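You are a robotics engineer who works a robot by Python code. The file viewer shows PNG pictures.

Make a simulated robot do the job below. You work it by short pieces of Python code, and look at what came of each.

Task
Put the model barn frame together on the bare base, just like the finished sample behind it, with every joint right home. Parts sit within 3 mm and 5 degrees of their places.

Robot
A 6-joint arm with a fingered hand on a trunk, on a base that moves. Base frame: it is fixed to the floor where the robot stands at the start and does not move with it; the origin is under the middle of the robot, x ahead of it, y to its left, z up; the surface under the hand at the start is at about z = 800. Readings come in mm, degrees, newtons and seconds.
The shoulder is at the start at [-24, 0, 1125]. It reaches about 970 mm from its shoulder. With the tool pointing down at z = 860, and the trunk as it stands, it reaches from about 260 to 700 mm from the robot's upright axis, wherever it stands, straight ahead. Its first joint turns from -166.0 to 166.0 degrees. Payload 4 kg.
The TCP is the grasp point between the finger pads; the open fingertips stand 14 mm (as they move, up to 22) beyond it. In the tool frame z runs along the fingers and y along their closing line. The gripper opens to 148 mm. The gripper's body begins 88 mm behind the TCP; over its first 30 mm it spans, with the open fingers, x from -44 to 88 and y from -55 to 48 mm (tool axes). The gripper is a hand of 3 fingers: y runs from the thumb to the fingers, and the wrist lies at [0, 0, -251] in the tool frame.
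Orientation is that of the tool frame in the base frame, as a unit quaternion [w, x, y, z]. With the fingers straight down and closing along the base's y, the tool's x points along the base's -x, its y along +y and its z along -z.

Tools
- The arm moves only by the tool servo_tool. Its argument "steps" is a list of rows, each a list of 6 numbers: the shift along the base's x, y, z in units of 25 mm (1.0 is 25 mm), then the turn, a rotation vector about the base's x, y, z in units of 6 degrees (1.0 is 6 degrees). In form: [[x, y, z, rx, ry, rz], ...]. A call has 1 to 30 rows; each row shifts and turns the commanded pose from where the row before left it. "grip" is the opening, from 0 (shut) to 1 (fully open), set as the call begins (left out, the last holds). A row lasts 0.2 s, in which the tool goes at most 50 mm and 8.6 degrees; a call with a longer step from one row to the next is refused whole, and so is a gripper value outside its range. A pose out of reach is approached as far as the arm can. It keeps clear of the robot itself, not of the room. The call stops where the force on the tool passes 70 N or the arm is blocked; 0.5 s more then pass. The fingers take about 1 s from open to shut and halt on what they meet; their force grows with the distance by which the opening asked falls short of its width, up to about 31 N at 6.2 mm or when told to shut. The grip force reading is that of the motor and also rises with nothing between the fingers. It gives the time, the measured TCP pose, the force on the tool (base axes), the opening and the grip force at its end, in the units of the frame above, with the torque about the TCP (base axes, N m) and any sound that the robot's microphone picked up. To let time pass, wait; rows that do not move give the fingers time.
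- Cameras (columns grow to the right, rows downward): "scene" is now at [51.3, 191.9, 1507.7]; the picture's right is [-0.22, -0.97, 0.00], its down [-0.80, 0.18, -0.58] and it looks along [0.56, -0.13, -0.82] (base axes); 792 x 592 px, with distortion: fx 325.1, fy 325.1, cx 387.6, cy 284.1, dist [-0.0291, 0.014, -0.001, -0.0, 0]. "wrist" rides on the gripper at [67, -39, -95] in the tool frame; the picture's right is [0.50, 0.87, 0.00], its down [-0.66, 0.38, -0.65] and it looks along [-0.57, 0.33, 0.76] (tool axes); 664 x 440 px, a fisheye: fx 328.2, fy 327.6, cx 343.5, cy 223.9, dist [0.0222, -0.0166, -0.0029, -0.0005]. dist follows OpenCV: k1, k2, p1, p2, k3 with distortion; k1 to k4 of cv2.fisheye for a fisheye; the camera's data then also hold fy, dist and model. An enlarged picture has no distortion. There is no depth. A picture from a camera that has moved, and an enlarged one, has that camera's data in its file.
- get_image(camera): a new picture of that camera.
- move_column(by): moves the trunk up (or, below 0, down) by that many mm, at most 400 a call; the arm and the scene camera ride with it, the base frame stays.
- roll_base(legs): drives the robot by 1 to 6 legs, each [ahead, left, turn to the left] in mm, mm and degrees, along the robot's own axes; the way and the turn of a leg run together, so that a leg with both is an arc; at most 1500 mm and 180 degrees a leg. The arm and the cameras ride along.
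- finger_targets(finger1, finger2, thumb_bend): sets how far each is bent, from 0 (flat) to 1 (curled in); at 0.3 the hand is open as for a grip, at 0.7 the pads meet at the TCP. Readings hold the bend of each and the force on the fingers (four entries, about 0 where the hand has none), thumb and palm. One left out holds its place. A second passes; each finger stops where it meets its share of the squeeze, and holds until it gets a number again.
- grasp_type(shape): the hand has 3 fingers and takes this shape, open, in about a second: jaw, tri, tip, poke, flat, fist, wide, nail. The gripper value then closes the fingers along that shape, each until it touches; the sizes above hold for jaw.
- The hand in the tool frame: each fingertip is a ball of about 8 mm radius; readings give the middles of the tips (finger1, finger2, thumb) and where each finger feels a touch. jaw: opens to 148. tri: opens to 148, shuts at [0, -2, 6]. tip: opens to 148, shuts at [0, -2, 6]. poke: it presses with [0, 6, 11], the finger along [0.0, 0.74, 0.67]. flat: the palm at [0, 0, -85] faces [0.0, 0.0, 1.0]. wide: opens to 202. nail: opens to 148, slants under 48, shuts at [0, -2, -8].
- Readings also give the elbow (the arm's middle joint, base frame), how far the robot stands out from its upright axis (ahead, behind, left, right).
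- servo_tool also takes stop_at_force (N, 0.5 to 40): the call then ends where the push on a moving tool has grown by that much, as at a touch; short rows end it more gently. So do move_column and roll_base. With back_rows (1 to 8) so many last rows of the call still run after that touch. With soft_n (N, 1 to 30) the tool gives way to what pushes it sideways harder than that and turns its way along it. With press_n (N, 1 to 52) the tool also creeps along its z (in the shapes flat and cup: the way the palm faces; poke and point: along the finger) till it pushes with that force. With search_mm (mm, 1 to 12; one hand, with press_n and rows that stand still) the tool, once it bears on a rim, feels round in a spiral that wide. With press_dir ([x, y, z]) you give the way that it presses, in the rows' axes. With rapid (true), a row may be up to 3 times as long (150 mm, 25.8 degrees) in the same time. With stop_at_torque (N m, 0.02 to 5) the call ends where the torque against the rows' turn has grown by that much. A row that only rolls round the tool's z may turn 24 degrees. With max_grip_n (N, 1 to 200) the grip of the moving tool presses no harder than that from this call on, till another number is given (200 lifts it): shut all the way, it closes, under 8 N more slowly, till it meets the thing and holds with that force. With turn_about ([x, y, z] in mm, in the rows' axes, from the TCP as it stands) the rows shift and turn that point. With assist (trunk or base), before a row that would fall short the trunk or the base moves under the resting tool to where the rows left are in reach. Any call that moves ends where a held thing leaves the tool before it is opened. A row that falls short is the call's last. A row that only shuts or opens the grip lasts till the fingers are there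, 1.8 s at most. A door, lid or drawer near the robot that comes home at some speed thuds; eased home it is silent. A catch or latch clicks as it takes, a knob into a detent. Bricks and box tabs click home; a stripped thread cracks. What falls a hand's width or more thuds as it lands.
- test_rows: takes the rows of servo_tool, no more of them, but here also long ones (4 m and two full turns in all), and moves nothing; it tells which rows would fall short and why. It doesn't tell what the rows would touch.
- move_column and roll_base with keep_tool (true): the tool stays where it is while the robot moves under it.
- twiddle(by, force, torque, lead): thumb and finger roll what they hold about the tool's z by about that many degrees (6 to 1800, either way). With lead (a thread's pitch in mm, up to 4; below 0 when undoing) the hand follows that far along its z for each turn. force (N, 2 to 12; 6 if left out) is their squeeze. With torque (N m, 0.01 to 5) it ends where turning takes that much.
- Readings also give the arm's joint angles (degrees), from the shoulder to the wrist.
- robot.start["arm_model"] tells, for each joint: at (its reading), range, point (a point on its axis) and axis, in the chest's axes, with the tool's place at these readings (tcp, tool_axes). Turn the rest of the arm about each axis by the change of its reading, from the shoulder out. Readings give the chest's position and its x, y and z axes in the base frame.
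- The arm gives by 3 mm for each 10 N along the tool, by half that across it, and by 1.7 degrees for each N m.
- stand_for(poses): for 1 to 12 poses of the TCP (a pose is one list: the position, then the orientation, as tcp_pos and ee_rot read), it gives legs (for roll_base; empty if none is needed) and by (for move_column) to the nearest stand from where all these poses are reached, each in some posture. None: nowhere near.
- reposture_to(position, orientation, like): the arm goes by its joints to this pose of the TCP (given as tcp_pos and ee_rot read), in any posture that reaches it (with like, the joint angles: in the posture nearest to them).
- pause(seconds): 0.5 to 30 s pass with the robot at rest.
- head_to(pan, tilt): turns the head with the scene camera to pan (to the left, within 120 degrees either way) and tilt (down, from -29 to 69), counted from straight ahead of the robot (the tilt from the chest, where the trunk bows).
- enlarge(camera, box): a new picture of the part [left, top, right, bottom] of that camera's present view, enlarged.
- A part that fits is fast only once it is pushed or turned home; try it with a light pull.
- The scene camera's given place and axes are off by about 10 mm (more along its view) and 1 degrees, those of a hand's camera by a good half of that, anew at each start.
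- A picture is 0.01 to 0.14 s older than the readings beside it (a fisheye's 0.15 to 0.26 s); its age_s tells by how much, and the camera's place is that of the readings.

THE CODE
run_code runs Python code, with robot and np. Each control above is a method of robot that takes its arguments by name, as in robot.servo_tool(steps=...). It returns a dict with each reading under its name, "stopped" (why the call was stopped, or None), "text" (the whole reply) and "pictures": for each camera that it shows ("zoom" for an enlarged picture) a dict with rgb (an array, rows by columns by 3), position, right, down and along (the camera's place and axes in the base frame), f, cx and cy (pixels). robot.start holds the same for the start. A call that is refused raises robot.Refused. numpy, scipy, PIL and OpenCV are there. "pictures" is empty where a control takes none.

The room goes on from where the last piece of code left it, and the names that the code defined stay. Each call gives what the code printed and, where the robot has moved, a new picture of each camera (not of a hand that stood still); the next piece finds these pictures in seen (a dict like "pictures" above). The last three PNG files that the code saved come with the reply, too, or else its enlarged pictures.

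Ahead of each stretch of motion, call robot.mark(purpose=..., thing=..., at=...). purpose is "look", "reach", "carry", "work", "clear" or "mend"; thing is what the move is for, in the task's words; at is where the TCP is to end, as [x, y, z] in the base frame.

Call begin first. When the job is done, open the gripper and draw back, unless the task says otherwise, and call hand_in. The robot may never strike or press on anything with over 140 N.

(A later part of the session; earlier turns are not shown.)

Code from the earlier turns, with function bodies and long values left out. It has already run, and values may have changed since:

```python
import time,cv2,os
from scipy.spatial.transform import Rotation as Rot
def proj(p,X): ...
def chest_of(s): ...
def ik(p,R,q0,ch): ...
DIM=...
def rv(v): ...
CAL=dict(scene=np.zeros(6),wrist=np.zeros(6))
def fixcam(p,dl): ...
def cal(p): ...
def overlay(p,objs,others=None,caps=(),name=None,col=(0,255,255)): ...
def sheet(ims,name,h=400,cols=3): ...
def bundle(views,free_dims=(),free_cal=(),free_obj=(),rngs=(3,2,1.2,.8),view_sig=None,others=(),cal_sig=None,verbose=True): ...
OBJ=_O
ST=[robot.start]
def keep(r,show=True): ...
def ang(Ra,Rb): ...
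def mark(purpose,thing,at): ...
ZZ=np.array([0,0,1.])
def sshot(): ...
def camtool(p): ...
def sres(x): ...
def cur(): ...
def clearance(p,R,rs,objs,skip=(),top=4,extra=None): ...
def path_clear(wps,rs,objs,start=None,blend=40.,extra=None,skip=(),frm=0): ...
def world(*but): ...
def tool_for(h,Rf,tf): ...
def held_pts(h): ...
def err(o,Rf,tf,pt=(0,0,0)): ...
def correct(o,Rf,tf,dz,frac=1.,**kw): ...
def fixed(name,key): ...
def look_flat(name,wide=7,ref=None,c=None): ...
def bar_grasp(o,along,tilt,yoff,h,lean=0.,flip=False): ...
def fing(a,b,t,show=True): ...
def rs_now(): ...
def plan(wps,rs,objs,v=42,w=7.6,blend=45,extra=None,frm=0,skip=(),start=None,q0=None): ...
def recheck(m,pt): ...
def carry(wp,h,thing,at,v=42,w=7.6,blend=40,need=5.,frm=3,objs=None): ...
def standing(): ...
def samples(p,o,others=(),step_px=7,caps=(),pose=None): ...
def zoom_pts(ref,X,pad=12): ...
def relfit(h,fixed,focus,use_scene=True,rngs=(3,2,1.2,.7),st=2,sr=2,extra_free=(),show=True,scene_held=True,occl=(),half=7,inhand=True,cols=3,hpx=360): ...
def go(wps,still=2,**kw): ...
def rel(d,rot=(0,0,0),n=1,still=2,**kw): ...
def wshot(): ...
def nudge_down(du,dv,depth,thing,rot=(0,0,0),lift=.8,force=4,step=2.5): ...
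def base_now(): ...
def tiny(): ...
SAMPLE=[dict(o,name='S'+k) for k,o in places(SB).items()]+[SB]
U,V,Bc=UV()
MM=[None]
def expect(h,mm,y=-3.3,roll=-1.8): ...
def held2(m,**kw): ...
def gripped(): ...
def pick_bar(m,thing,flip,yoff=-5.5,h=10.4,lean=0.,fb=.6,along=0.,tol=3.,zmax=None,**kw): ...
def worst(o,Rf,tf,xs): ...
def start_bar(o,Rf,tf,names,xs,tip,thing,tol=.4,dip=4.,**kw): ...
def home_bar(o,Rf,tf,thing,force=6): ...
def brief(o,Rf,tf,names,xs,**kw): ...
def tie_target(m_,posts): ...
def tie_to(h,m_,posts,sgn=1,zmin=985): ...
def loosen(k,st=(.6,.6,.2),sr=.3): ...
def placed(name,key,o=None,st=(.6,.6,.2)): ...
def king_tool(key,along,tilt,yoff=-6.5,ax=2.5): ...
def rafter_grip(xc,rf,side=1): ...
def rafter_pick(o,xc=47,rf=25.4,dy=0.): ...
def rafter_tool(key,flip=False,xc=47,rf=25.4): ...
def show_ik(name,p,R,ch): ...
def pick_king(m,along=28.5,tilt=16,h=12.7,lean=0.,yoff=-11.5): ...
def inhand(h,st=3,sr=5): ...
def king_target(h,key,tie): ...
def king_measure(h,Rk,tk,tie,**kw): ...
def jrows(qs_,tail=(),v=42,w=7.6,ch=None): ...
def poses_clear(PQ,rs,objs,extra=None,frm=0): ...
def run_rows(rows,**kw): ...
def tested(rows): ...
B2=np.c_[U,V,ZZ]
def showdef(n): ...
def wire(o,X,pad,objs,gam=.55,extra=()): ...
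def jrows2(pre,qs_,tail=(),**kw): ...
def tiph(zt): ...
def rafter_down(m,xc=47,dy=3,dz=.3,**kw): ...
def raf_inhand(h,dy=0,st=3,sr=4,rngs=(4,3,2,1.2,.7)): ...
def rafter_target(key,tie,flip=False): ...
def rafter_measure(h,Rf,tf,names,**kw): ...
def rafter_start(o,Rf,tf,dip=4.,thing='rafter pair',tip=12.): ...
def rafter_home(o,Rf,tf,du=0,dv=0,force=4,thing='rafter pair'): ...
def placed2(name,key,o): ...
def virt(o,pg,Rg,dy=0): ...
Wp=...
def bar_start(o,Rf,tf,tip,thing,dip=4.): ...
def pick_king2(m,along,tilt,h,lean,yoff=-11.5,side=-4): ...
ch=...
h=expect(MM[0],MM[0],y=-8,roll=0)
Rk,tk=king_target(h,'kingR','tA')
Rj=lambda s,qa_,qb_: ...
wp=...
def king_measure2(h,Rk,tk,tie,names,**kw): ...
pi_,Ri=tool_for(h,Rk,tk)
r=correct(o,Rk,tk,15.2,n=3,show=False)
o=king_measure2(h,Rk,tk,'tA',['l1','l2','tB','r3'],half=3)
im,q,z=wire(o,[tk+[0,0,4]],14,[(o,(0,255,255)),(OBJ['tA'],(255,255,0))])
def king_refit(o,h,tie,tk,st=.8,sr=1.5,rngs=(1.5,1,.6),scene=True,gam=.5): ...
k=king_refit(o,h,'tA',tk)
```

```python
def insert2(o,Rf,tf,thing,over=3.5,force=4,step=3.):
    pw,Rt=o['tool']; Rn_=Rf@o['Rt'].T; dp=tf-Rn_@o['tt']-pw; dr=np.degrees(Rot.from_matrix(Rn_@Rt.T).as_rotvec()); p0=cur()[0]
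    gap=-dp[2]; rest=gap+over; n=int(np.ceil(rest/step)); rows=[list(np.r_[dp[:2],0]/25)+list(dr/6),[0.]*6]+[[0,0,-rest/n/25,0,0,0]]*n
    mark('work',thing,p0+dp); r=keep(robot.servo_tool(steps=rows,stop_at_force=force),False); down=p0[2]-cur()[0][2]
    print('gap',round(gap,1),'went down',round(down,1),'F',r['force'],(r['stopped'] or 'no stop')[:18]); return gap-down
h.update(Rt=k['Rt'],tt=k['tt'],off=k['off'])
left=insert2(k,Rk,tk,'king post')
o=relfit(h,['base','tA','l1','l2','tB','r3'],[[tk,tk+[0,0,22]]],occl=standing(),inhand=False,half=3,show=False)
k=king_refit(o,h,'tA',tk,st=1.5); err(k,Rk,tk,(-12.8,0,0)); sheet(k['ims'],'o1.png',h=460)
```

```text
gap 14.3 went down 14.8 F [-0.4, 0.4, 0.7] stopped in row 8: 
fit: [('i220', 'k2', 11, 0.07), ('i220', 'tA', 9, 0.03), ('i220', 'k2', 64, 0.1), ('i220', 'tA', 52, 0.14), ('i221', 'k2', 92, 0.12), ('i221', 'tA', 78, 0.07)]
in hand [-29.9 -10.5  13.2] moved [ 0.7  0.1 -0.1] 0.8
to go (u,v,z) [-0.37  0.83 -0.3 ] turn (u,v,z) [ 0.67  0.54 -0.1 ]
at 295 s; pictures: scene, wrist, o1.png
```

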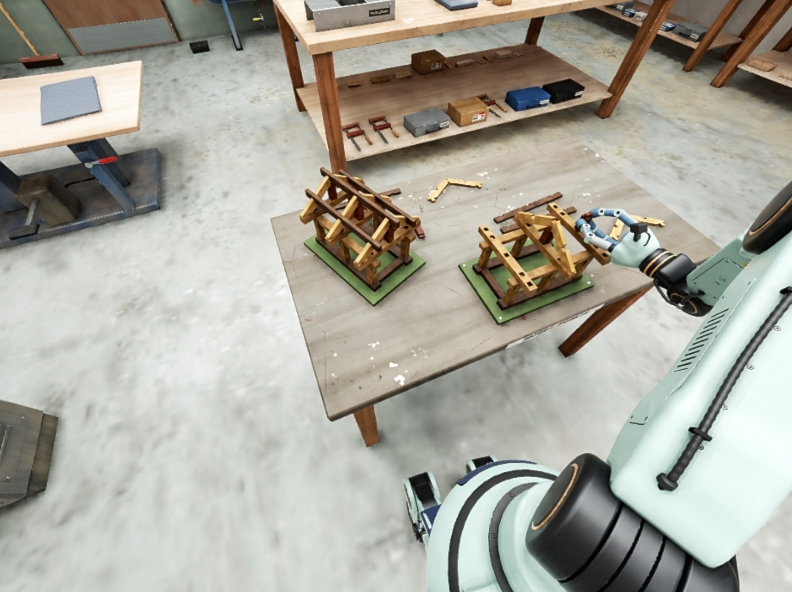

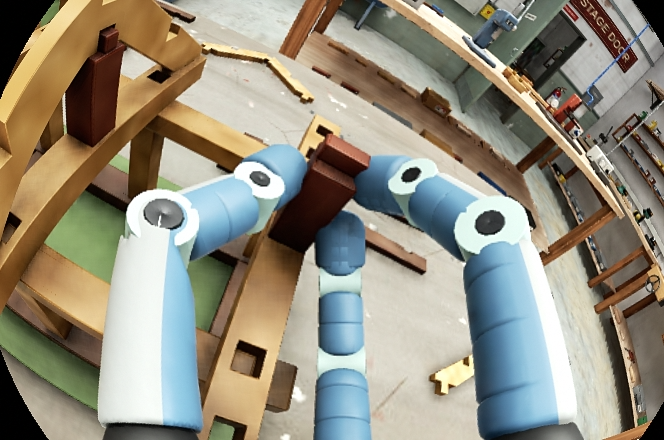

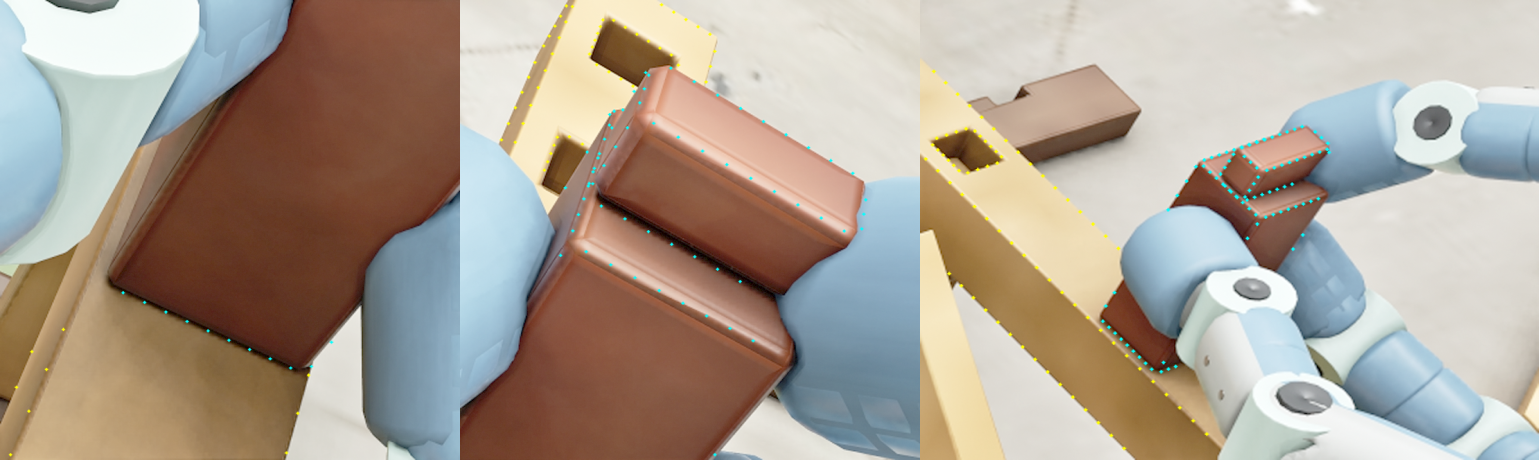

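```python
def put_king(name,key,Rk,tk):
    fixed(name,key); OBJ[name]['R']=Rk.copy(); OBJ[name]['t']=tk.copy(); loosen(name,(.6,.6,.2))
put_king('k2','kingR',Rk,tk)
p0,R0=cur(); pg,Rg=bar_grasp(OBJ['k1'],33,12,-11.5,13.0,lean=-5); print((pg@B2).round(),(Rg.T@B2).round(2),clearance(pg,Rg,[13,13,35],world('k1')))
b0=p0+R0@[0,3,-3]+ZZ*2; b1=p0+R0@[0,4,-22]+ZZ*14; b2=p0+R0@[0,4,-28]+ZZ*70
q2=ik(b2,R0,ST[0]['joint angles'],ch)[0]; qb=ik(pg+ZZ*130-V*25,Rg,[2,59,0,60,3,42,-100],ch)[0]; print(q2.round(),qb.round())
wp=[(b2,R0),(Wp(440,-200,1070),Rj(.25,q2,qb)),(Wp(560,-70,1050),Rj(.7,q2,qb)),(pg+ZZ*130-V*28,Rg),(pg+ZZ*42-V*10,Rg)]
qs,inf,c=plan(wp,[13,13,35],world(),42,7.6,40,start=(b1,R0))
off=k['off']; print(path_clear([(b0+off,R0),(b1+off,R0)],[13,13,35],world(),(p0+off,R0),5,None,(),0))
tiny()
```

```text
[650.  71. 821.] [[-0.98  0.07 -0.21]
 [ 0.05  1.    0.09]
 [ 0.21  0.07 -0.97]] [('table', (2.7, 'thtip')), ('StieR', (9.3, 'palm')), ('SrafterR', (14.5, 'palm')), ('Sbase', (29.4, 'f1m'))]
[ 62.  44.   0.  99. 102.  81. -56.] [   7.   51.    0.   54.   10.   58. -108.]
{'err': 0.0, 'margin': [103.0, 61.0, 45.0, 60.0, 31.0, 63.0], 'maxstep': 5.0, 'n': 28, 'end': [6.0, 57.0, 0.0, 57.0, 11.0, 48.0, -109.0]} 
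  [('k2', (12.4, 'f2tip', '0/80')), ('StieR', (17.3, 'f1p', '80/80')), ('SrafterR', (22.1, 'f1m', '77/80')), ('tA', (26.0, 'f2m', '0/80')), ('l2', (27.9, 'f2m', '0/80'))]
[('k2', (0.4, 'f1tip', '0/3')), ('l2', (9.0, 'f2m', '0/3')), ('tA', (9.5, 'f2d', '0/3')), ('pF', (22.5, 'f2m', '0/3')), ('r3', (44.9, 'thm', '0/3'))]
at 295 s; pictures: o1.png
```

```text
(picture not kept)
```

```python
for a_,t_,l_,h_ in((33,11,-3,11.2),(32,11,-3,11.2),(33,10,-3,11.0),(33,11,-4,11.2)):
    pg_,Rg_=bar_grasp(OBJ['k1'],a_,t_,-11.5,h_,lean=l_); print(a_,t_,l_,clearance(pg_,Rg_,[13,13,35],world('k1'),top=2),[round(float((pg_+Rg_@np.array(T))[2]-DIM['zt']),1) for T in([11.3,6.5,6],[-11.3,6.5,6],[0,-35,6])])
pg,Rg=bar_grasp(OBJ['k1'],33,11,-11.5,11.2,lean=-3.5); wp[-2]=(pg+ZZ*130-V*28,Rg); wp[-1]=(pg+ZZ*42-V*10,Rg)
qs,inf,c=plan(wp,[13,13,35],world(),42,7.6,40,start=(b1,R0))
if c[0][1][0]>8:
    mark('clear','king post',b1); fing(.672,.672,.555)
    r=go([(b0,R0),(b1,R0)],v=10,still=0,show=False,blend=3,ease=False); print(r['force'],r['finger forces'],r['stopped'])
    if not r['stopped']:
        mark('reach','king post',pg); r=go(wp,v=42,w=7.6,blend=40,show=False); print(r['force'],r['stopped'],r['joint angles'])
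        m=look_flat('k1'); w=wshot(); s=sshot(); zs=zoom_pts(s,[cur()[0],cur()[0]+[0,0,220]],70)
        sheet([m['im'],overlay(w,SAMPLE,caps=w['caps']),overlay(zs,SAMPLE,caps=s['caps'])],'o1.png',h=400)
```

```text
33 11 -3 [('table', (1.7, 'f1tip')), ('StieR', (7.0, 'palm'))] [10.0, 14.3, 10.0]
32 11 -3 [('table', (1.7, 'f1tip')), ('StieR', (7.4, 'palm'))] [10.0, 14.3, 10.0]
33 10 -3 [('table', (1.5, 'thtip')), ('StieR', (7.7, 'palm'))] [10.0, 13.9, 9.8]
33 11 -4 [('table', (1.3, 'thtip')), ('StieR', (8.6, 'palm'))] [10.3, 14.6, 9.6]
{'err': 0.0, 'margin': [103.0, 61.0, 45.0, 60.0, 31.0, 66.0], 'maxstep': 5.0, 'n': 28, 'end': [5.0, 57.0, 0.0, 56.0, 8.0, 49.0, -106.0]} 
  [('k2', (12.4, 'f2tip', '0/80')), ('StieR', (16.6, 'f1p', '80/80')), ('SrafterR', (20.3, 'palm', '80/80')), ('tA', (26.0, 'f2m', '0/80')), ('k1', (26.4, 'f1tip', '80/80'))]
F [-0.5, 0.3, 0.3] {'bend': [0.67, 0.68, 0.55], 'finger forces': [0.1, 0.2, 0.0, 0.0, 0.0, 0.1], 'fingertips': [[12.1, 7.5, 5.5], [-12.0, 5.2, 5.1], [0.5, -39.1, 6.8]], 'touch': None}
[0.7, -0.2, -0.1] [0.1, 0.0, 0.0, 0.1, 0.1, 0.0] None
[0.6, 0.5, 0.6] None [5.3, 57.1, 0.0, 56.0, 8.0, 49.3, -105.8]
fit: [('w223', 'k1', 139, 0.11)]
k1 shift [-0.4 -1.7  0.1] table 800.7
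at 303 s; pictures: scene, wrist, o1.png
```

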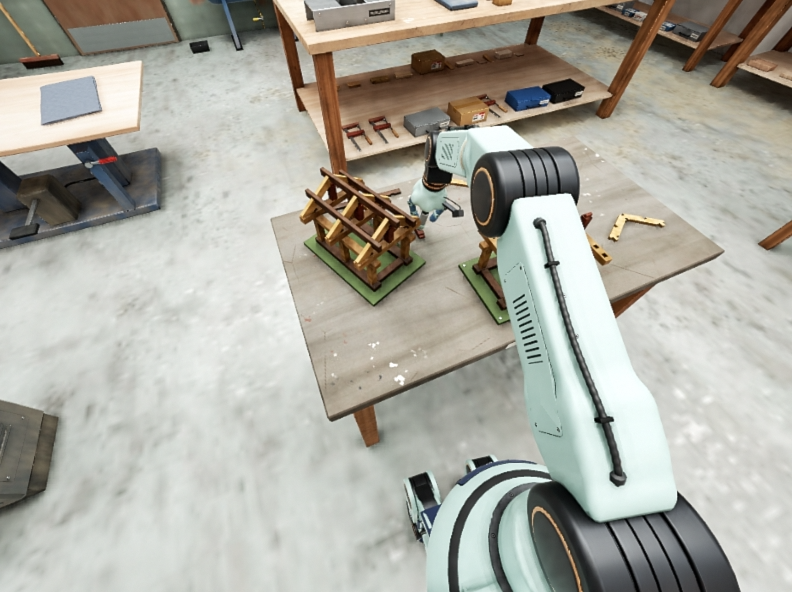

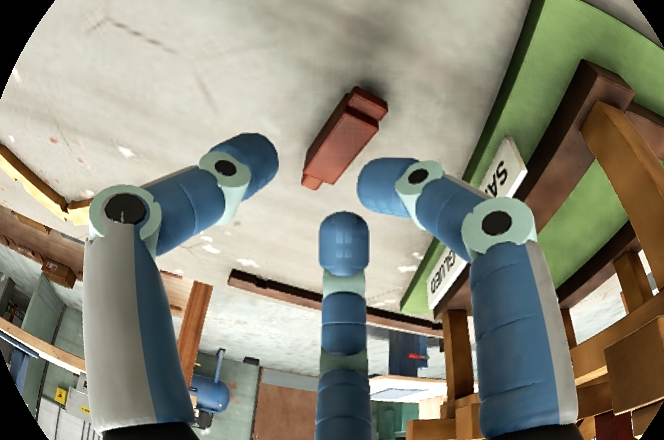

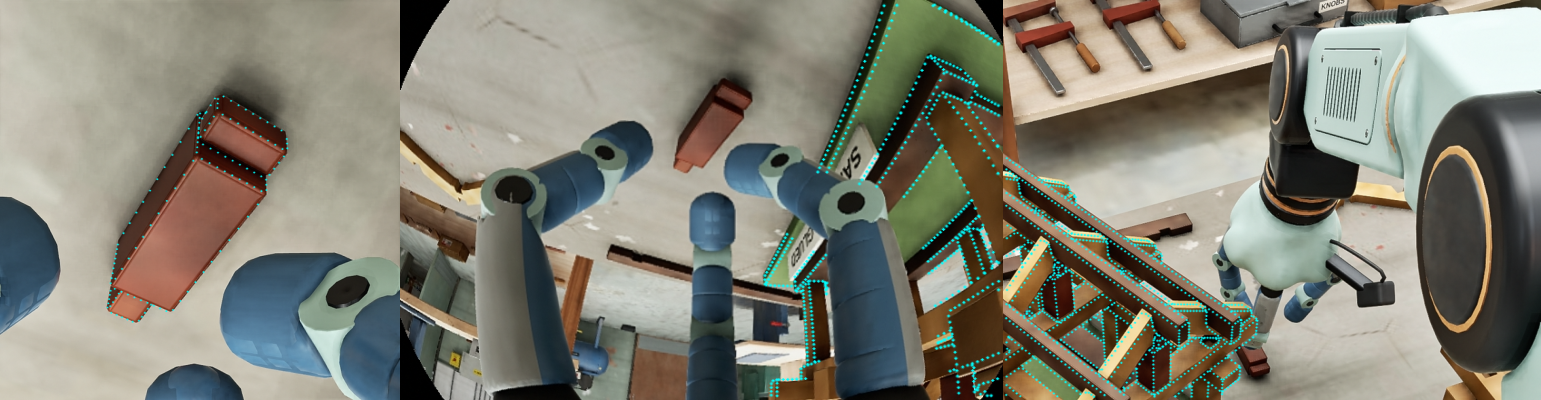

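```python
def pick_king2(m,along,tilt,h,lean,yoff=-11.5,side=-4):
    pg,Rg=bar_grasp(m,along,tilt,yoff,h,lean=lean); wp=[(pg+[0,0,20]+V*side,Rg),(pg,Rg)]
    c=path_clear(wp,rs_now(),world(m['name']),None,8,None,(),0); print(c)
    if min(x[1][0] for x in c if x[0]!='table')<4: print('NOT MOVED'); return
    mark('reach','king post',pg); r=go(wp,v=14,blend=8,show=False,max_grip_n=18,stop_at_force=3); print('F',r['force'],'ff',r['finger forces'],r['stopped'])
    mm=recheck(m,(along,0,0)); p,R=camtool(wshot()); Ht=[(p+R@[T[0],T[1],6])[2]-mm['zt'] for T in ST[0]['fingertips']]; print('tip heights',np.round(Ht,1)); MM[0]=mm
    if r['stopped']: sheet([mm['im']],'o1.png',h=330); return
    if min(Ht)>10.4: rel([0,0,9.4-min(Ht)],show=False); mm=recheck(mm,(along,0,0)); MM[0]=mm
    if abs(mm['g'][1]-yoff)<2.5 and abs(mm['g'][0])<3.5:
        fing(None,None,.8)
        if gripped(): return expect(mm,mm,y=-8.5,roll=0)
    sheet([mm['im']],'o1.png',h=330); print('NOT GRIPPED')
h=pick_king2(m,33,11,11.4,-3.5,side=-2.5)
if h:
    g=inhand(h); sheet([g['im']],'o1.png',h=330)
    h['Rt']=rv([-4,0,0])@h['Rt']; h['tt'][1]=-10
    Rk,tk=king_target(h,'kingL','tC'); pi_,Ri=tool_for(h,Rk,tk); ch=chest_of(ST[0]); show_ik('goal',pi_,Ri,ch); show_ik('high',pi_+ZZ*55,Ri,ch); print(ST[0]['joint angles'],(Ri.T@B2).round(2)); print(clearance(pi_,Ri,[14,14,38],world('k1')))
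```

```text
[('table', (1.5, 'thtip', '4/4')), ('StieR', (8.9, 'palm', '4/4')), ('SrafterR', (13.3, 'palm', '2/4')), ('Sbase', (28.2, 'f1m', '4/4')), ('SpostFR', (38.8, 'f1m', '4/4'))]
F [0.8, -0.6, 0.4] ff [0.0, 0.1, 0.0, 0.0, 0.1, 0.0] stopped in row 8: the force on the tool changed by as much as was asked; the commanded pose now lies on the row's line, as far along as the tool got
fit: [('w226', 'k1', 133, 0.08)]
grasp point in tool [ -0.3 -12.2   8.1] tip height 11.5 axis [ 0.98  0.01 -0.19]
tip heights [ 9.7 14.2  9.2]
at 306 s; pictures: scene, wrist, o1.png
```

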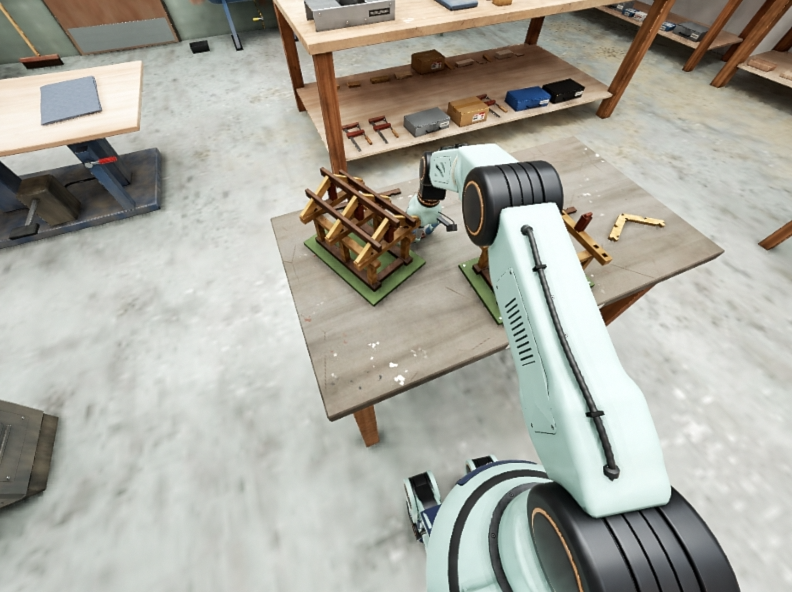

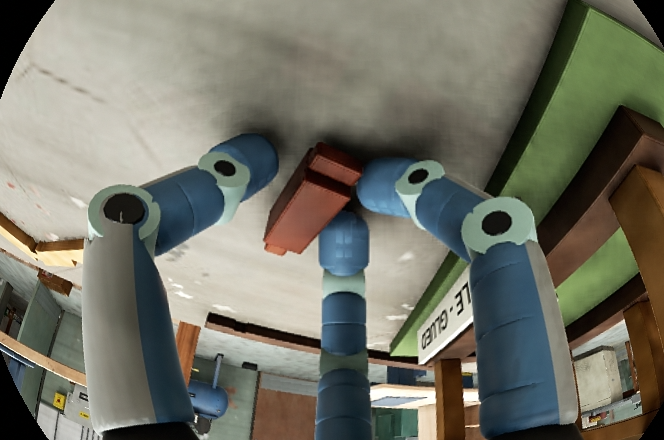

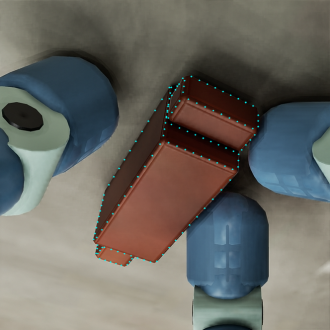

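```python
mm=MM[0]; fing(None,None,.8)
if gripped():
    h=expect(mm,mm,y=-8.5,roll=0); g=inhand(h); sheet([g['im']],'o1.png',h=330)
    h['Rt']=rv([-4,0,0])@h['Rt']; h['tt'][1]=-10
    Rk,tk=king_target(h,'kingL','tC'); pi_,Ri=tool_for(h,Rk,tk); ch=chest_of(ST[0]); show_ik('goal',pi_,Ri,ch); show_ik('high',pi_+ZZ*55,Ri,ch); print(ST[0]['joint angles'],(Ri.T@B2).round(2)); print(clearance(pi_,Ri,[14,14,38],world('k1')))
    p0,R0=cur(); a1=p0+ZZ*22-V*3; a2=p0+ZZ*110-V*30
    q2=ik(a2,R0,ST[0]['joint angles'],ch)[0]; qb=ik(pi_+ZZ*55,Ri,[41,38,0,137,129,83,-88],ch)[0]; print(q2.round(),qb.round())
    wp=[(a1,R0),(a2,R0),(Wp(570,10,1010),Rj(.25,q2,qb)),(Wp(470,-20,1055),Rj(.68,q2,qb)),(pi_+ZZ*62+U*6,Ri),(pi_+ZZ*20,Ri)]
    qs,inf,c=plan(wp,rs_now(),world('k1'),42,7.6,40,extra=held_pts(h),frm=4)
```

```text
F [-0.1, 0.8, 2.7] {'bend': [0.66, 0.66, 0.65], 'finger forces': [7.4, 5.9, 0.1, 0.0, 13.2, 0.0], 'fingertips': [[11.9, 8.0, 7.1], [-12.2, 8.1, 6.1], [0.0, -19.4, 7.6]], 'touch': [[11.7, 3.5, 7.0], [-12.3, 2.2, 5.9], [-0.4, -16.3, 8.0]]}
fit: [('w228', 'k1', 78, 0.09)]
in hand [-32.4  -5.6  14.7] axis [ 0.98 -0.   -0.18] turned 0.7
goal [396. -42.] [([42, 39, 136, 128, 83, -87], 11), ([42, 39, 136, -52, -83, 93], 11)]
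high [396. -42.] [([43, 29, 138, 126, 79, -80], 9), ([43, 29, 138, -54, -79, 100], 9)]
[4.4, 60.8, 0.0, 56.1, 8.1, 45.9, -105.4] [[ 0.19 -0.    0.98]
 [ 0.   -1.   -0.  ]
 [ 0.98  0.   -0.19]]
[('l2', (7.4, 'f2m')), ('tC', (9.0, 'f2d')), ('pB', (18.7, 'f2m')), ('tB', (50.0, 'f2m'))]
[   7.   53.    0.   53.    8.   57. -107.] [ 43.  29.   0. 138. 126.  79. -80.]
{'err': 0.0, 'margin': [120.0, 57.0, 10.0, 37.0, 33.0, 66.0], 'maxstep': 7.0, 'n': 29, 'end': [43.0, 35.0, 0.0, 137.0, 127.0, 82.0, -85.0]} 
  [('tC', (6.5, 'held', '82/82')), ('StieR', (17.3, 'f1p', '4/82')), ('SrafterR', (21.8, 'f1p', '4/82')), ('l2', (27.2, 'f2m', '82/82')), ('pB', (28.9, 'f2m', '82/82'))]
at 307 s; pictures: scene, wrist, o1.png
```

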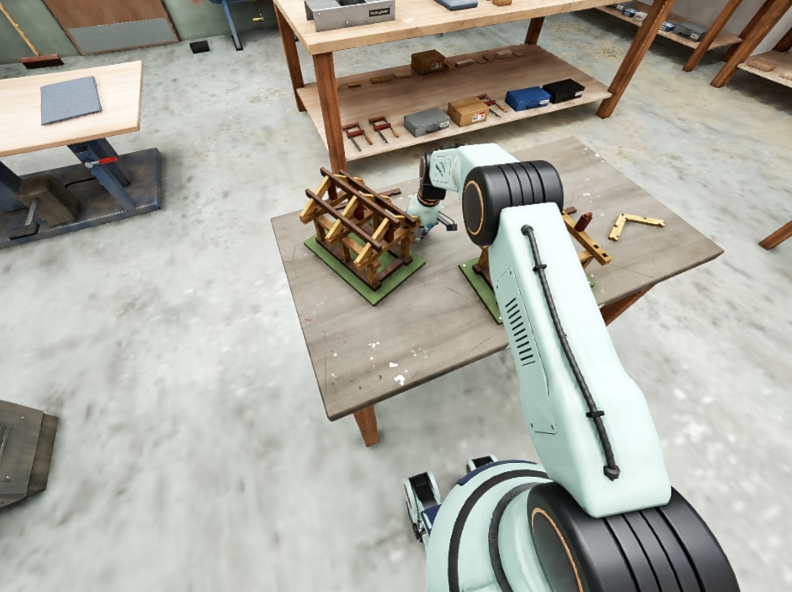

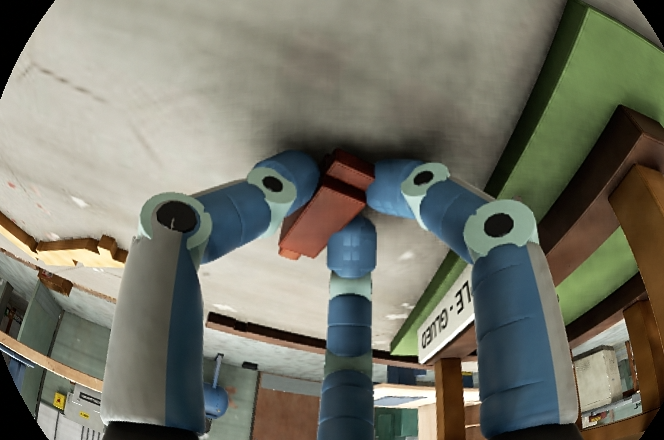

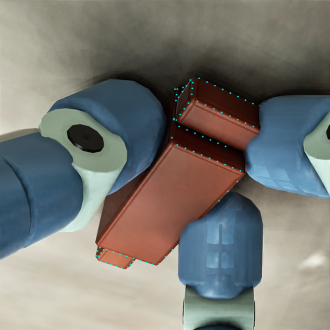

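```python
wp[-1]=(pi_+ZZ*21.5,Ri)
r=carry(wp,h,'king post',pi_,need=6,frm=4); print(r['joint angles'])
if gripped():
    o=king_measure2(h,Rk,tk,'tC',['l1','l2','tB','r3'],half=5)
    h.update(Rt=o['Rt'],tt=o['tt'],off=o['off'])
    k=king_refit(o,h,'tC',tk,st=1.5,sr=2.5,rngs=(2.5,1.5,1,.6)); err(k,Rk,tk,(-12.8,0,0)); sheet(k['ims'],'o1.png',h=460)
```

```text
{'err': 0.0, 'margin': [120.0, 57.0, 10.0, 37.0, 33.0, 66.0], 'maxstep': 7.0, 'n': 29, 'end': [43.0, 35.0, 0.0, 137.0, 127.0, 82.0, -84.0]} 
  [('tC', (8.0, 'held', '82/82')), ('StieR', (17.2, 'f1p', '4/82')), ('SrafterR', (21.8, 'f1p', '4/82')), ('l2', (28.7, 'f2m', '82/82')), ('pB', (29.9, 'f2m', '82/82'))]
F [0.6, 1.0, -0.7] ff [6.5, 5.9, 0.1, 0.0, 12.4, 0.0] left [ 0.4 -1.5 -1.9] None
[42.5, 35.1, 0.0, 137.1, 127.6, 82.2, -84.7]
res [(87, 0.11), (52, 0.1), (61, 0.17), (42, 0.09), (66, 0.08), (72, 0.12), (126, 0.07), (60, 0.11), (433, 0.33), (191, 0.12), (47, 0.12), (50, 0.17), (31, 0.21), (76, 0.6), (96, 0.26), (29, 0.23), (61, 0.21)] off [-1.5 -2.1 -2.6] in hand [-32.7  -7.8  14.9] moved [0.  2.2 0.2] 3.8
to go (u,v,z) [  1.38   1.8  -20.91] turn (u,v,z) [ 1.2  -1.08  2.9 ]
fit: [('i229', 'k1', 27, 0.1), ('i229', 'tC', 30, 0.14), ('i229', 'k1', 59, 0.09), ('i229', 'tC', 38, 0.12), ('i230', 'k1', 80, 0.1), ('i230', 'tC', 121, 0.06)]
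in hand [-33.1  -7.6  15. ] moved [-0.5  0.2  0.1] 0.3
to go (u,v,z) [  1.37   1.95 -20.42] turn (u,v,z) [ 1.05 -1.32  2.9 ]
at 314 s; pictures: scene, wrist, o1.png
```

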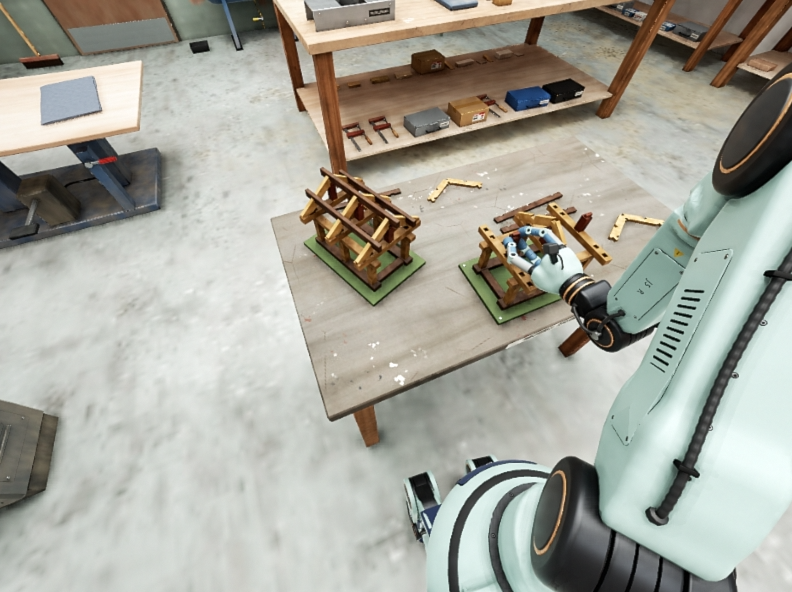

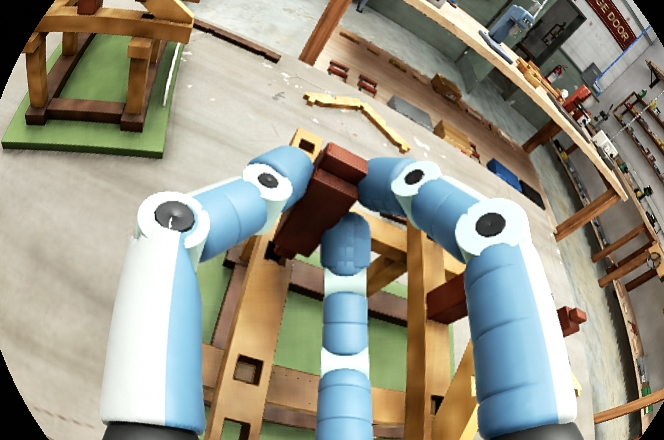

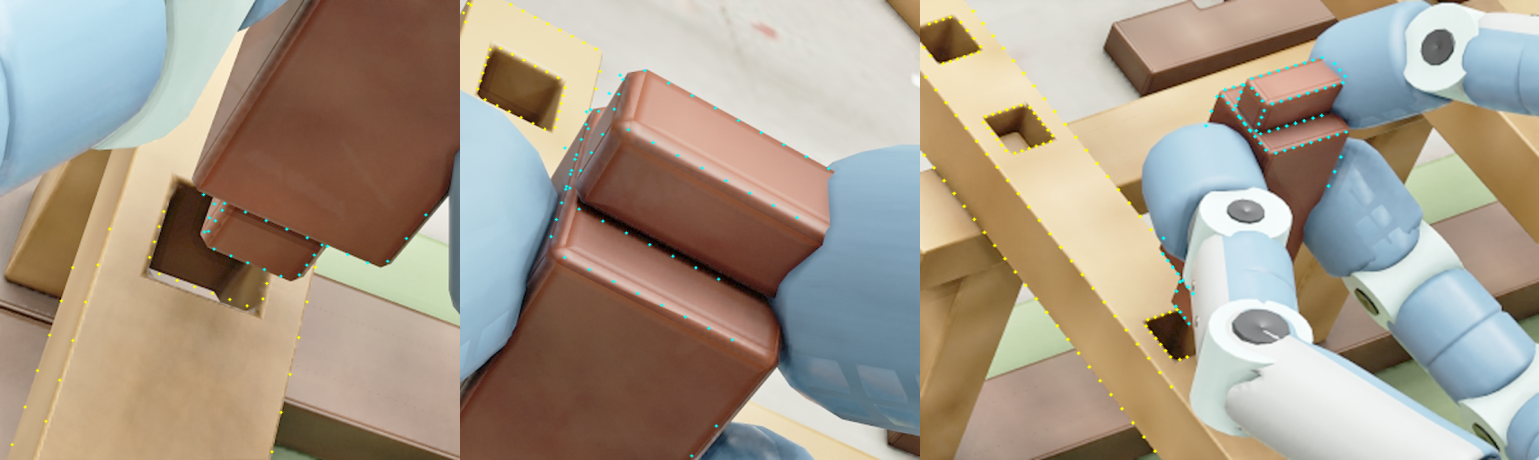

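```python
h.update(Rt=k['Rt'],tt=k['tt'],off=k['off']); pi_,Ri=tool_for(h,Rk,tk); print(clearance(pi_,Ri,[14,14,38],world('k1')))
mark('carry','king post',pi_); r=correct(k,Rk,tk,14.8,n=2,show=False); print(r['force'])
o=relfit(h,['base','tC','l1','l2','tB','r3'],[[tk,tk+[0,0,22]]],occl=standing(),inhand=False,half=3,show=False,st=1,sr=.7)
k=king_refit(o,h,'tC',tk,st=1.2); err(k,Rk,tk,(-12.8,0,0)); sheet(k['ims'],'o1.png',h=460)
```

```text
[('l2', (5.3, 'f2m')), ('tC', (8.0, 'f2d')), ('pB', (19.1, 'f2m')), ('tB', (48.7, 'f2m'))]
move [ 0.48  0.8  -5.98] [ 1.38 -0.97  2.9 ]
[-0.4, 0.4, 0.7]
fit: [('i232', 'k1', 27, 0.11), ('i232', 'tC', 31, 0.07), ('i232', 'k1', 54, 0.07), ('i232', 'tC', 41, 0.12), ('i233', 'k1', 88, 0.09), ('i233', 'tC', 114, 0.07)]
in hand [-32.7  -7.6  14.6] moved [ 0.5 -0.1 -0.4] 0.5
to go (u,v,z) [ -0.96  -0.28 -14.05] turn (u,v,z) [-0.13 -0.01  0.16]
at 315 s; pictures: scene, wrist, o1.png
```

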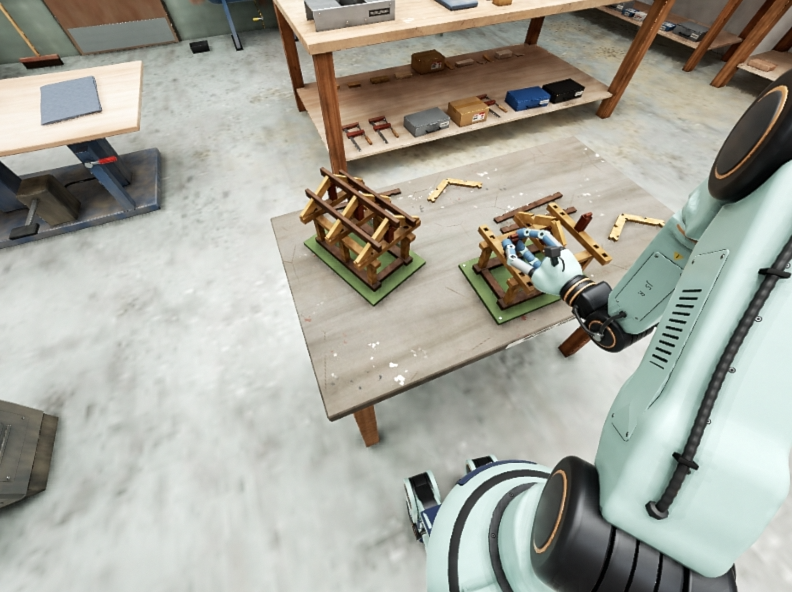

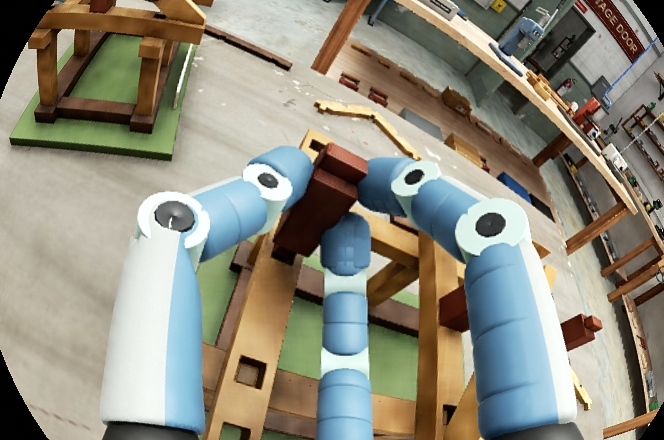

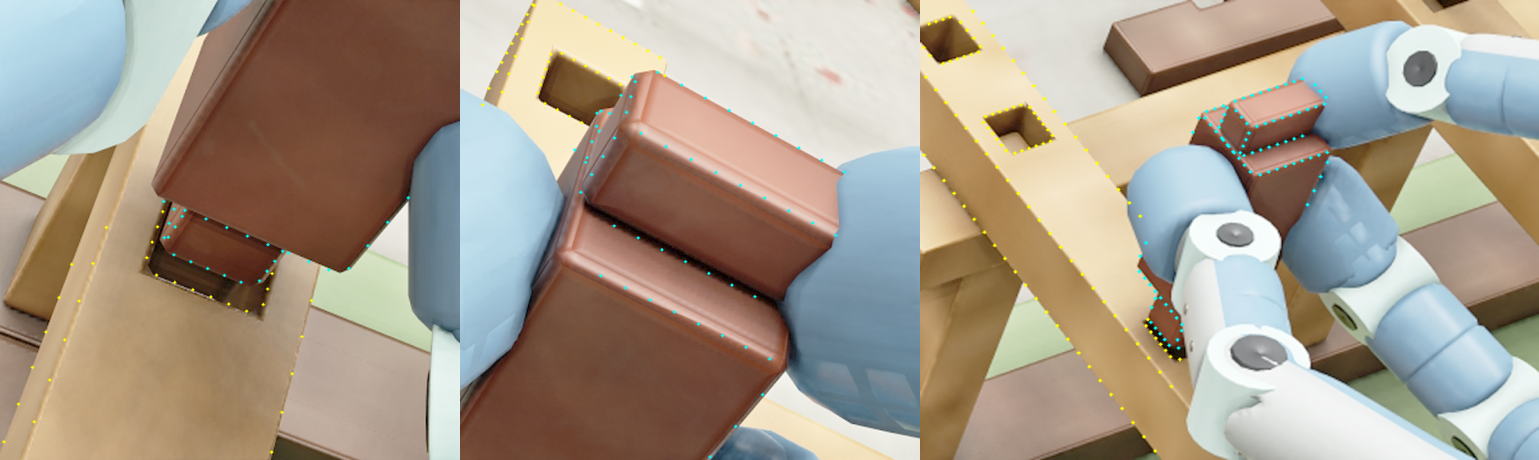

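```python
h.update(Rt=k['Rt'],tt=k['tt'],off=k['off'])
left=insert2(k,Rk,tk,'king post')
o=relfit(h,['base','tC','l1','l2','tB','r3'],[[tk,tk+[0,0,22]]],occl=standing(),inhand=False,half=3,show=False,st=1,sr=.7)
k=king_refit(o,h,'tC',tk,st=1.5); err(k,Rk,tk,(-12.8,0,0)); sheet(k['ims'],'o1.png',h=400)
```

```text
gap 14.0 went down 2.0 F [0.2, -0.2, 0.5] stopped in row 5: 
fit: [('i235', 'k1', 21, 0.05), ('i235', 'tC', 30, 0.03), ('i235', 'k1', 51, 0.1), ('i235', 'tC', 39, 0.12), ('i236', 'k1', 77, 0.1), ('i236', 'tC', 112, 0.06)]
in hand [-32.4  -7.5  14.4] moved [ 0.3  0.2 -0.2] 0.7
to go (u,v,z) [ -0.56   0.06 -12.02] turn (u,v,z) [ 0.52  0.25 -0.12]
at 316 s; pictures: scene, wrist, o1.png
```

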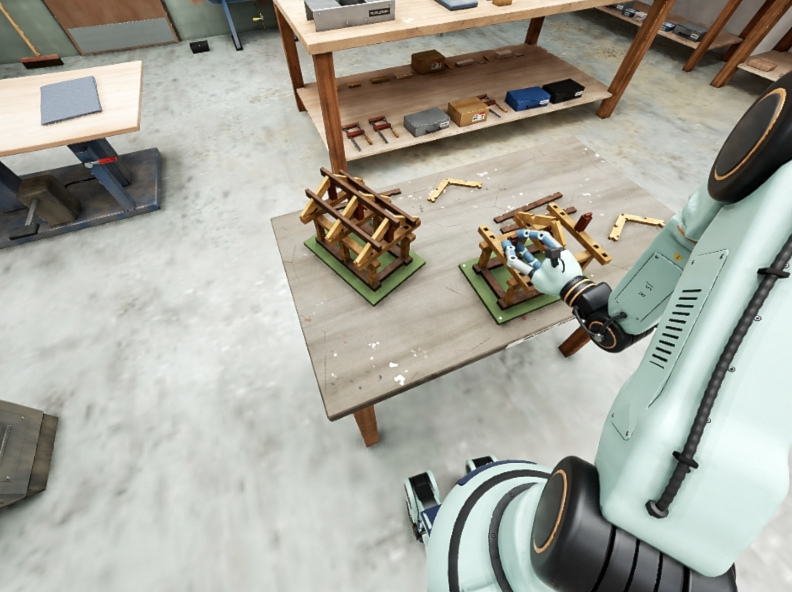

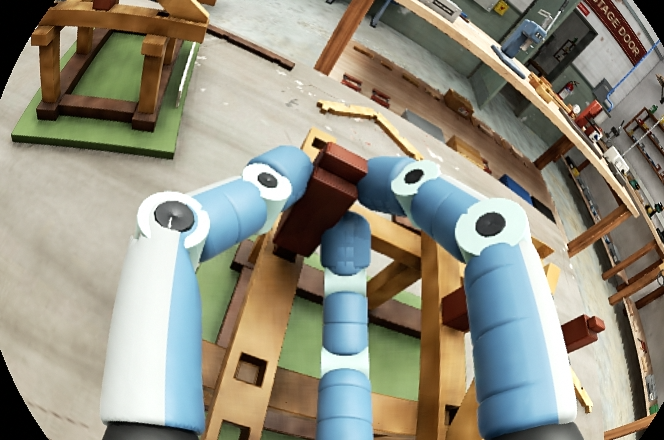

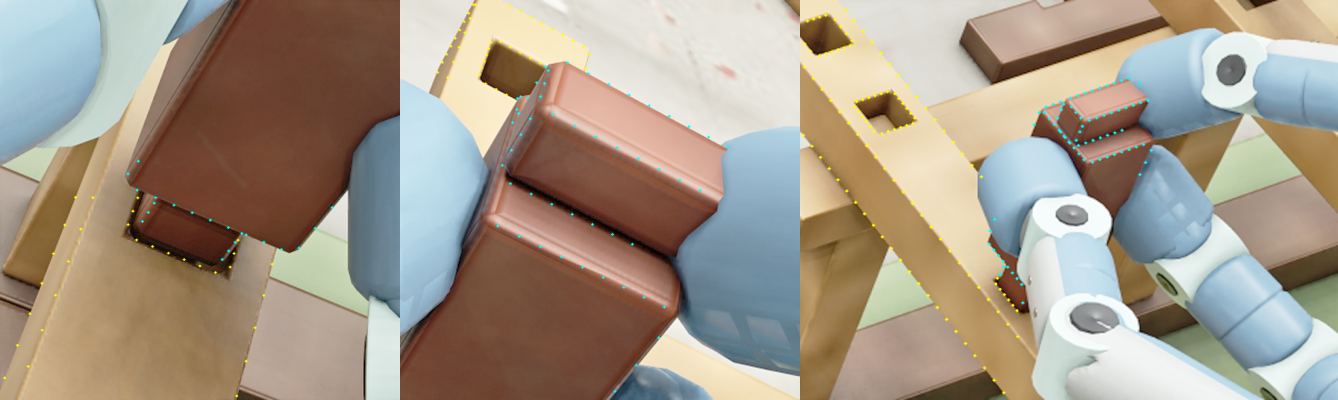

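```python
im,q,z=wire(k,[tk+[0,0,3]],11,[(k,(0,255,255)),(OBJ['tC'],(255,255,0))],gam=.45)
print(proj(q,np.array([tk,tk+U*3,tk+V*3,tk+ZZ*3])).round()); print((q['position']-tk)@B2)
sheet([im,(255*(z['rgb']/255.)**.42).astype(np.uint8)],'o1.png',h=664)
```

```text
[[319. 339.]
 [331. 302.]
 [275. 321.]
 [336. 315.]]
[-90.8   23.16 127.96]
at 316 s; pictures: o1.png
```

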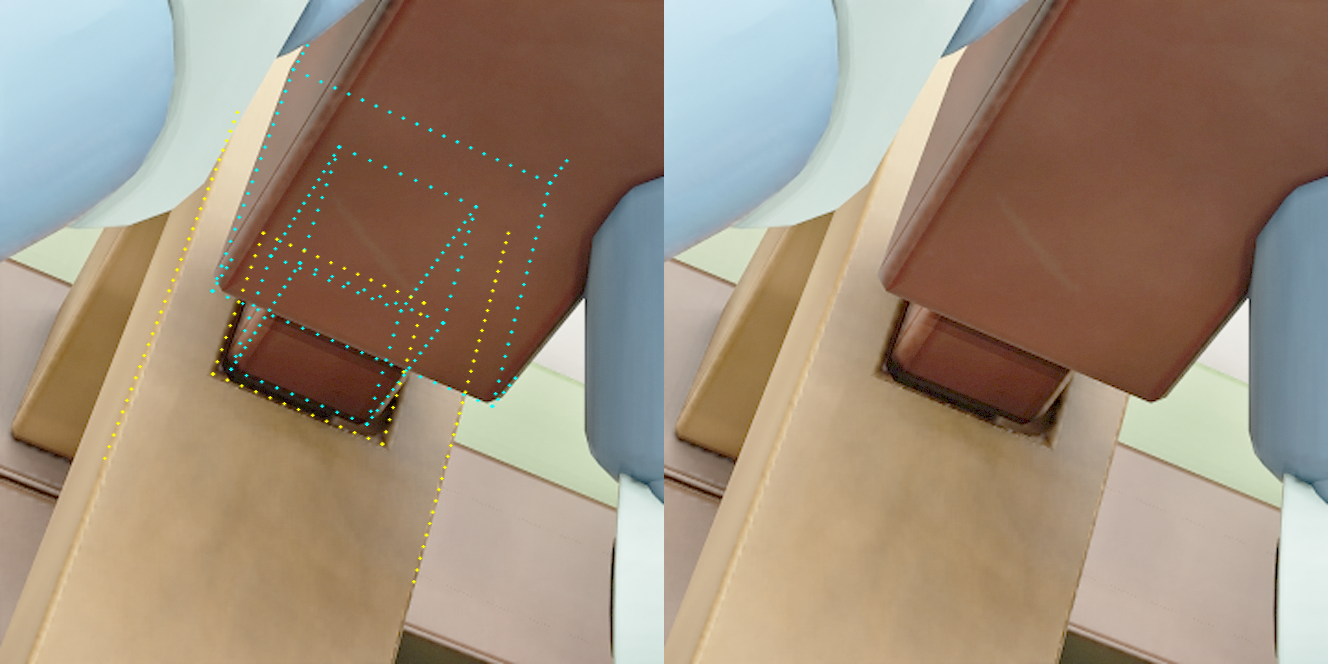

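```python
dd=nudge_down(-.55,-.15,15.5,'king post',lift=.5,force=4)
h.update(Rt=k['Rt'],tt=k['tt'],off=k['off'])
o=relfit(h,['base','tC','l1','l2','tB','r3'],[[tk,tk+[0,0,22]]],occl=standing(),inhand=False,half=3,show=False,st=1,sr=.7)
k=king_refit(o,h,'tC',tk,st=1.5); err(k,Rk,tk,(-12.8,0,0)); sheet(k['ims'],'o1.png',h=400)
```

```text
went [ -1.5  -1.4 -10.5] F [0.1, -1.2, 2.5] stopped in row 9: 
fit: [('i238', 'k1', 14, 0.08), ('i238', 'tC', 10, 0.02), ('i238', 'k1', 61, 0.07), ('i238', 'tC', 49, 0.12), ('i239', 'k1', 74, 0.11), ('i239', 'tC', 108, 0.07)]
in hand [-32.2  -7.6  14.7] moved [ 0.2 -0.2  0.3] 0.1
to go (u,v,z) [ 0.32  0.49 -0.7 ] turn (u,v,z) [ 0.35  0.3  -0.25]
at 319 s; pictures: scene, wrist, o1.png
```

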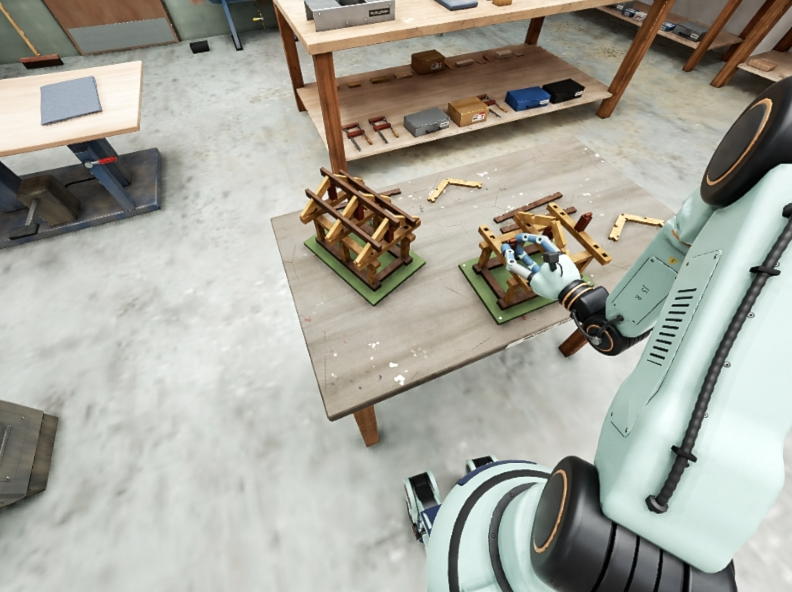

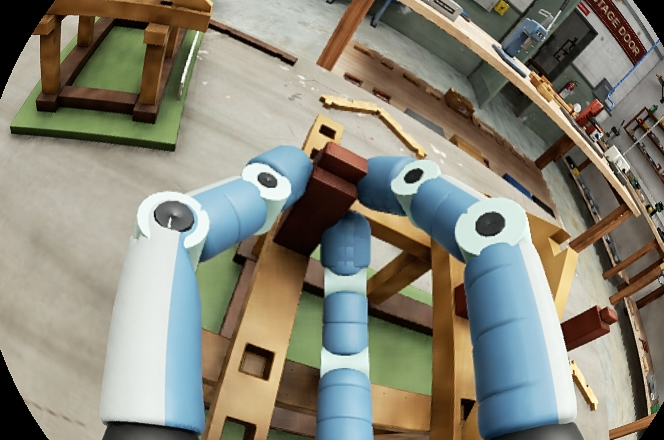

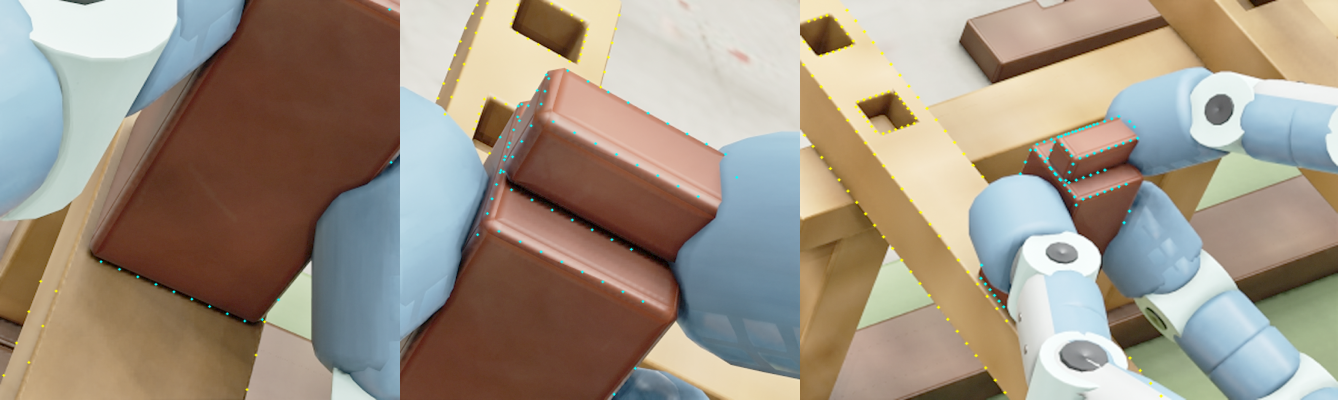

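```python
put_king('k1','kingL',Rk,tk); k_last=k
for n in ['fk','ik','track','chest_of','base_now']: showdef(n)
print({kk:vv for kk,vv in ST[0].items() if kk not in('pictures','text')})
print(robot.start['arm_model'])
s=sshot(); print((s['position']@B2).round(), (base_now()[0]@B2).round())
tiny()
```

```text
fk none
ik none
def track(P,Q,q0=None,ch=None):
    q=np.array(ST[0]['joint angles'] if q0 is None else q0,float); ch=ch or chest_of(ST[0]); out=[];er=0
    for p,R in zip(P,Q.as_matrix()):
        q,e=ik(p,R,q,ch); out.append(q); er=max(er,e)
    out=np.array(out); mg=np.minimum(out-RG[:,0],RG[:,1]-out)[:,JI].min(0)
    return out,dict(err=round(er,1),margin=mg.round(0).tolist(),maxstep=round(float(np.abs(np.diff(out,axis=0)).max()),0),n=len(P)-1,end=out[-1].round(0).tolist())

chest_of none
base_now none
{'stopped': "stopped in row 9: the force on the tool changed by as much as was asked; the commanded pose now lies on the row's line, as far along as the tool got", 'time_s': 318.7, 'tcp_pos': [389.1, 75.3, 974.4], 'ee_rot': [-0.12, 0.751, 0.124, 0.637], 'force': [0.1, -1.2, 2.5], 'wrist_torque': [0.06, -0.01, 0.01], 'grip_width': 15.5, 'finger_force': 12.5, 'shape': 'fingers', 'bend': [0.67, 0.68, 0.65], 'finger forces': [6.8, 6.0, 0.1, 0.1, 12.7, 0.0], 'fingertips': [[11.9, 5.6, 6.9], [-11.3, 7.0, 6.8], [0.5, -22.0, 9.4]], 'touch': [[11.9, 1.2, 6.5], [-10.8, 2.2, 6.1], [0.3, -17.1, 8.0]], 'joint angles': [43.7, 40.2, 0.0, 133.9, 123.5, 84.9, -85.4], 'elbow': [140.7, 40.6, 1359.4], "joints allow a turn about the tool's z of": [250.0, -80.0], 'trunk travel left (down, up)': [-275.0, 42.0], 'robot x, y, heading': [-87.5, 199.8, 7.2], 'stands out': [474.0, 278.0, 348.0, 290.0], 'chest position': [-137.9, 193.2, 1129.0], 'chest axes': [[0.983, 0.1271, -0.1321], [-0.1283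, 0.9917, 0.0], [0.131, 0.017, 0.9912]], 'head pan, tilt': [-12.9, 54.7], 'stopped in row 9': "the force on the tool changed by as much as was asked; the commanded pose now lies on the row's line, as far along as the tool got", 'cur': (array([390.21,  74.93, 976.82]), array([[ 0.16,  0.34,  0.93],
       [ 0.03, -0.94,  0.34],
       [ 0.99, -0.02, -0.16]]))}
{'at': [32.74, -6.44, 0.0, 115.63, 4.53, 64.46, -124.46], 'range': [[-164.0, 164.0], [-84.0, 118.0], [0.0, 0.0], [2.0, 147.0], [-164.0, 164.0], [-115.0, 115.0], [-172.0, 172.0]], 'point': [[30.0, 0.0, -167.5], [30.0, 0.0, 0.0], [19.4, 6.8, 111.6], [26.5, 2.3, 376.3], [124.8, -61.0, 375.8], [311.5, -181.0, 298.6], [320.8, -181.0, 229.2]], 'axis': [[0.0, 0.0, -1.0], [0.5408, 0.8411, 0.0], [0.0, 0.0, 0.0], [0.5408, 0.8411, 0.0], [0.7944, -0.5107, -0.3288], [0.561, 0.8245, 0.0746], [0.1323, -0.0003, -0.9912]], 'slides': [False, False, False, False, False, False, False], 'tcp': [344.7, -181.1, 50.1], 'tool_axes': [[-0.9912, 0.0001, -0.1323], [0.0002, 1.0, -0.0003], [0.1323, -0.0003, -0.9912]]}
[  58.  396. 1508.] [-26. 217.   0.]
at 319 s; pictures: o1.png
```

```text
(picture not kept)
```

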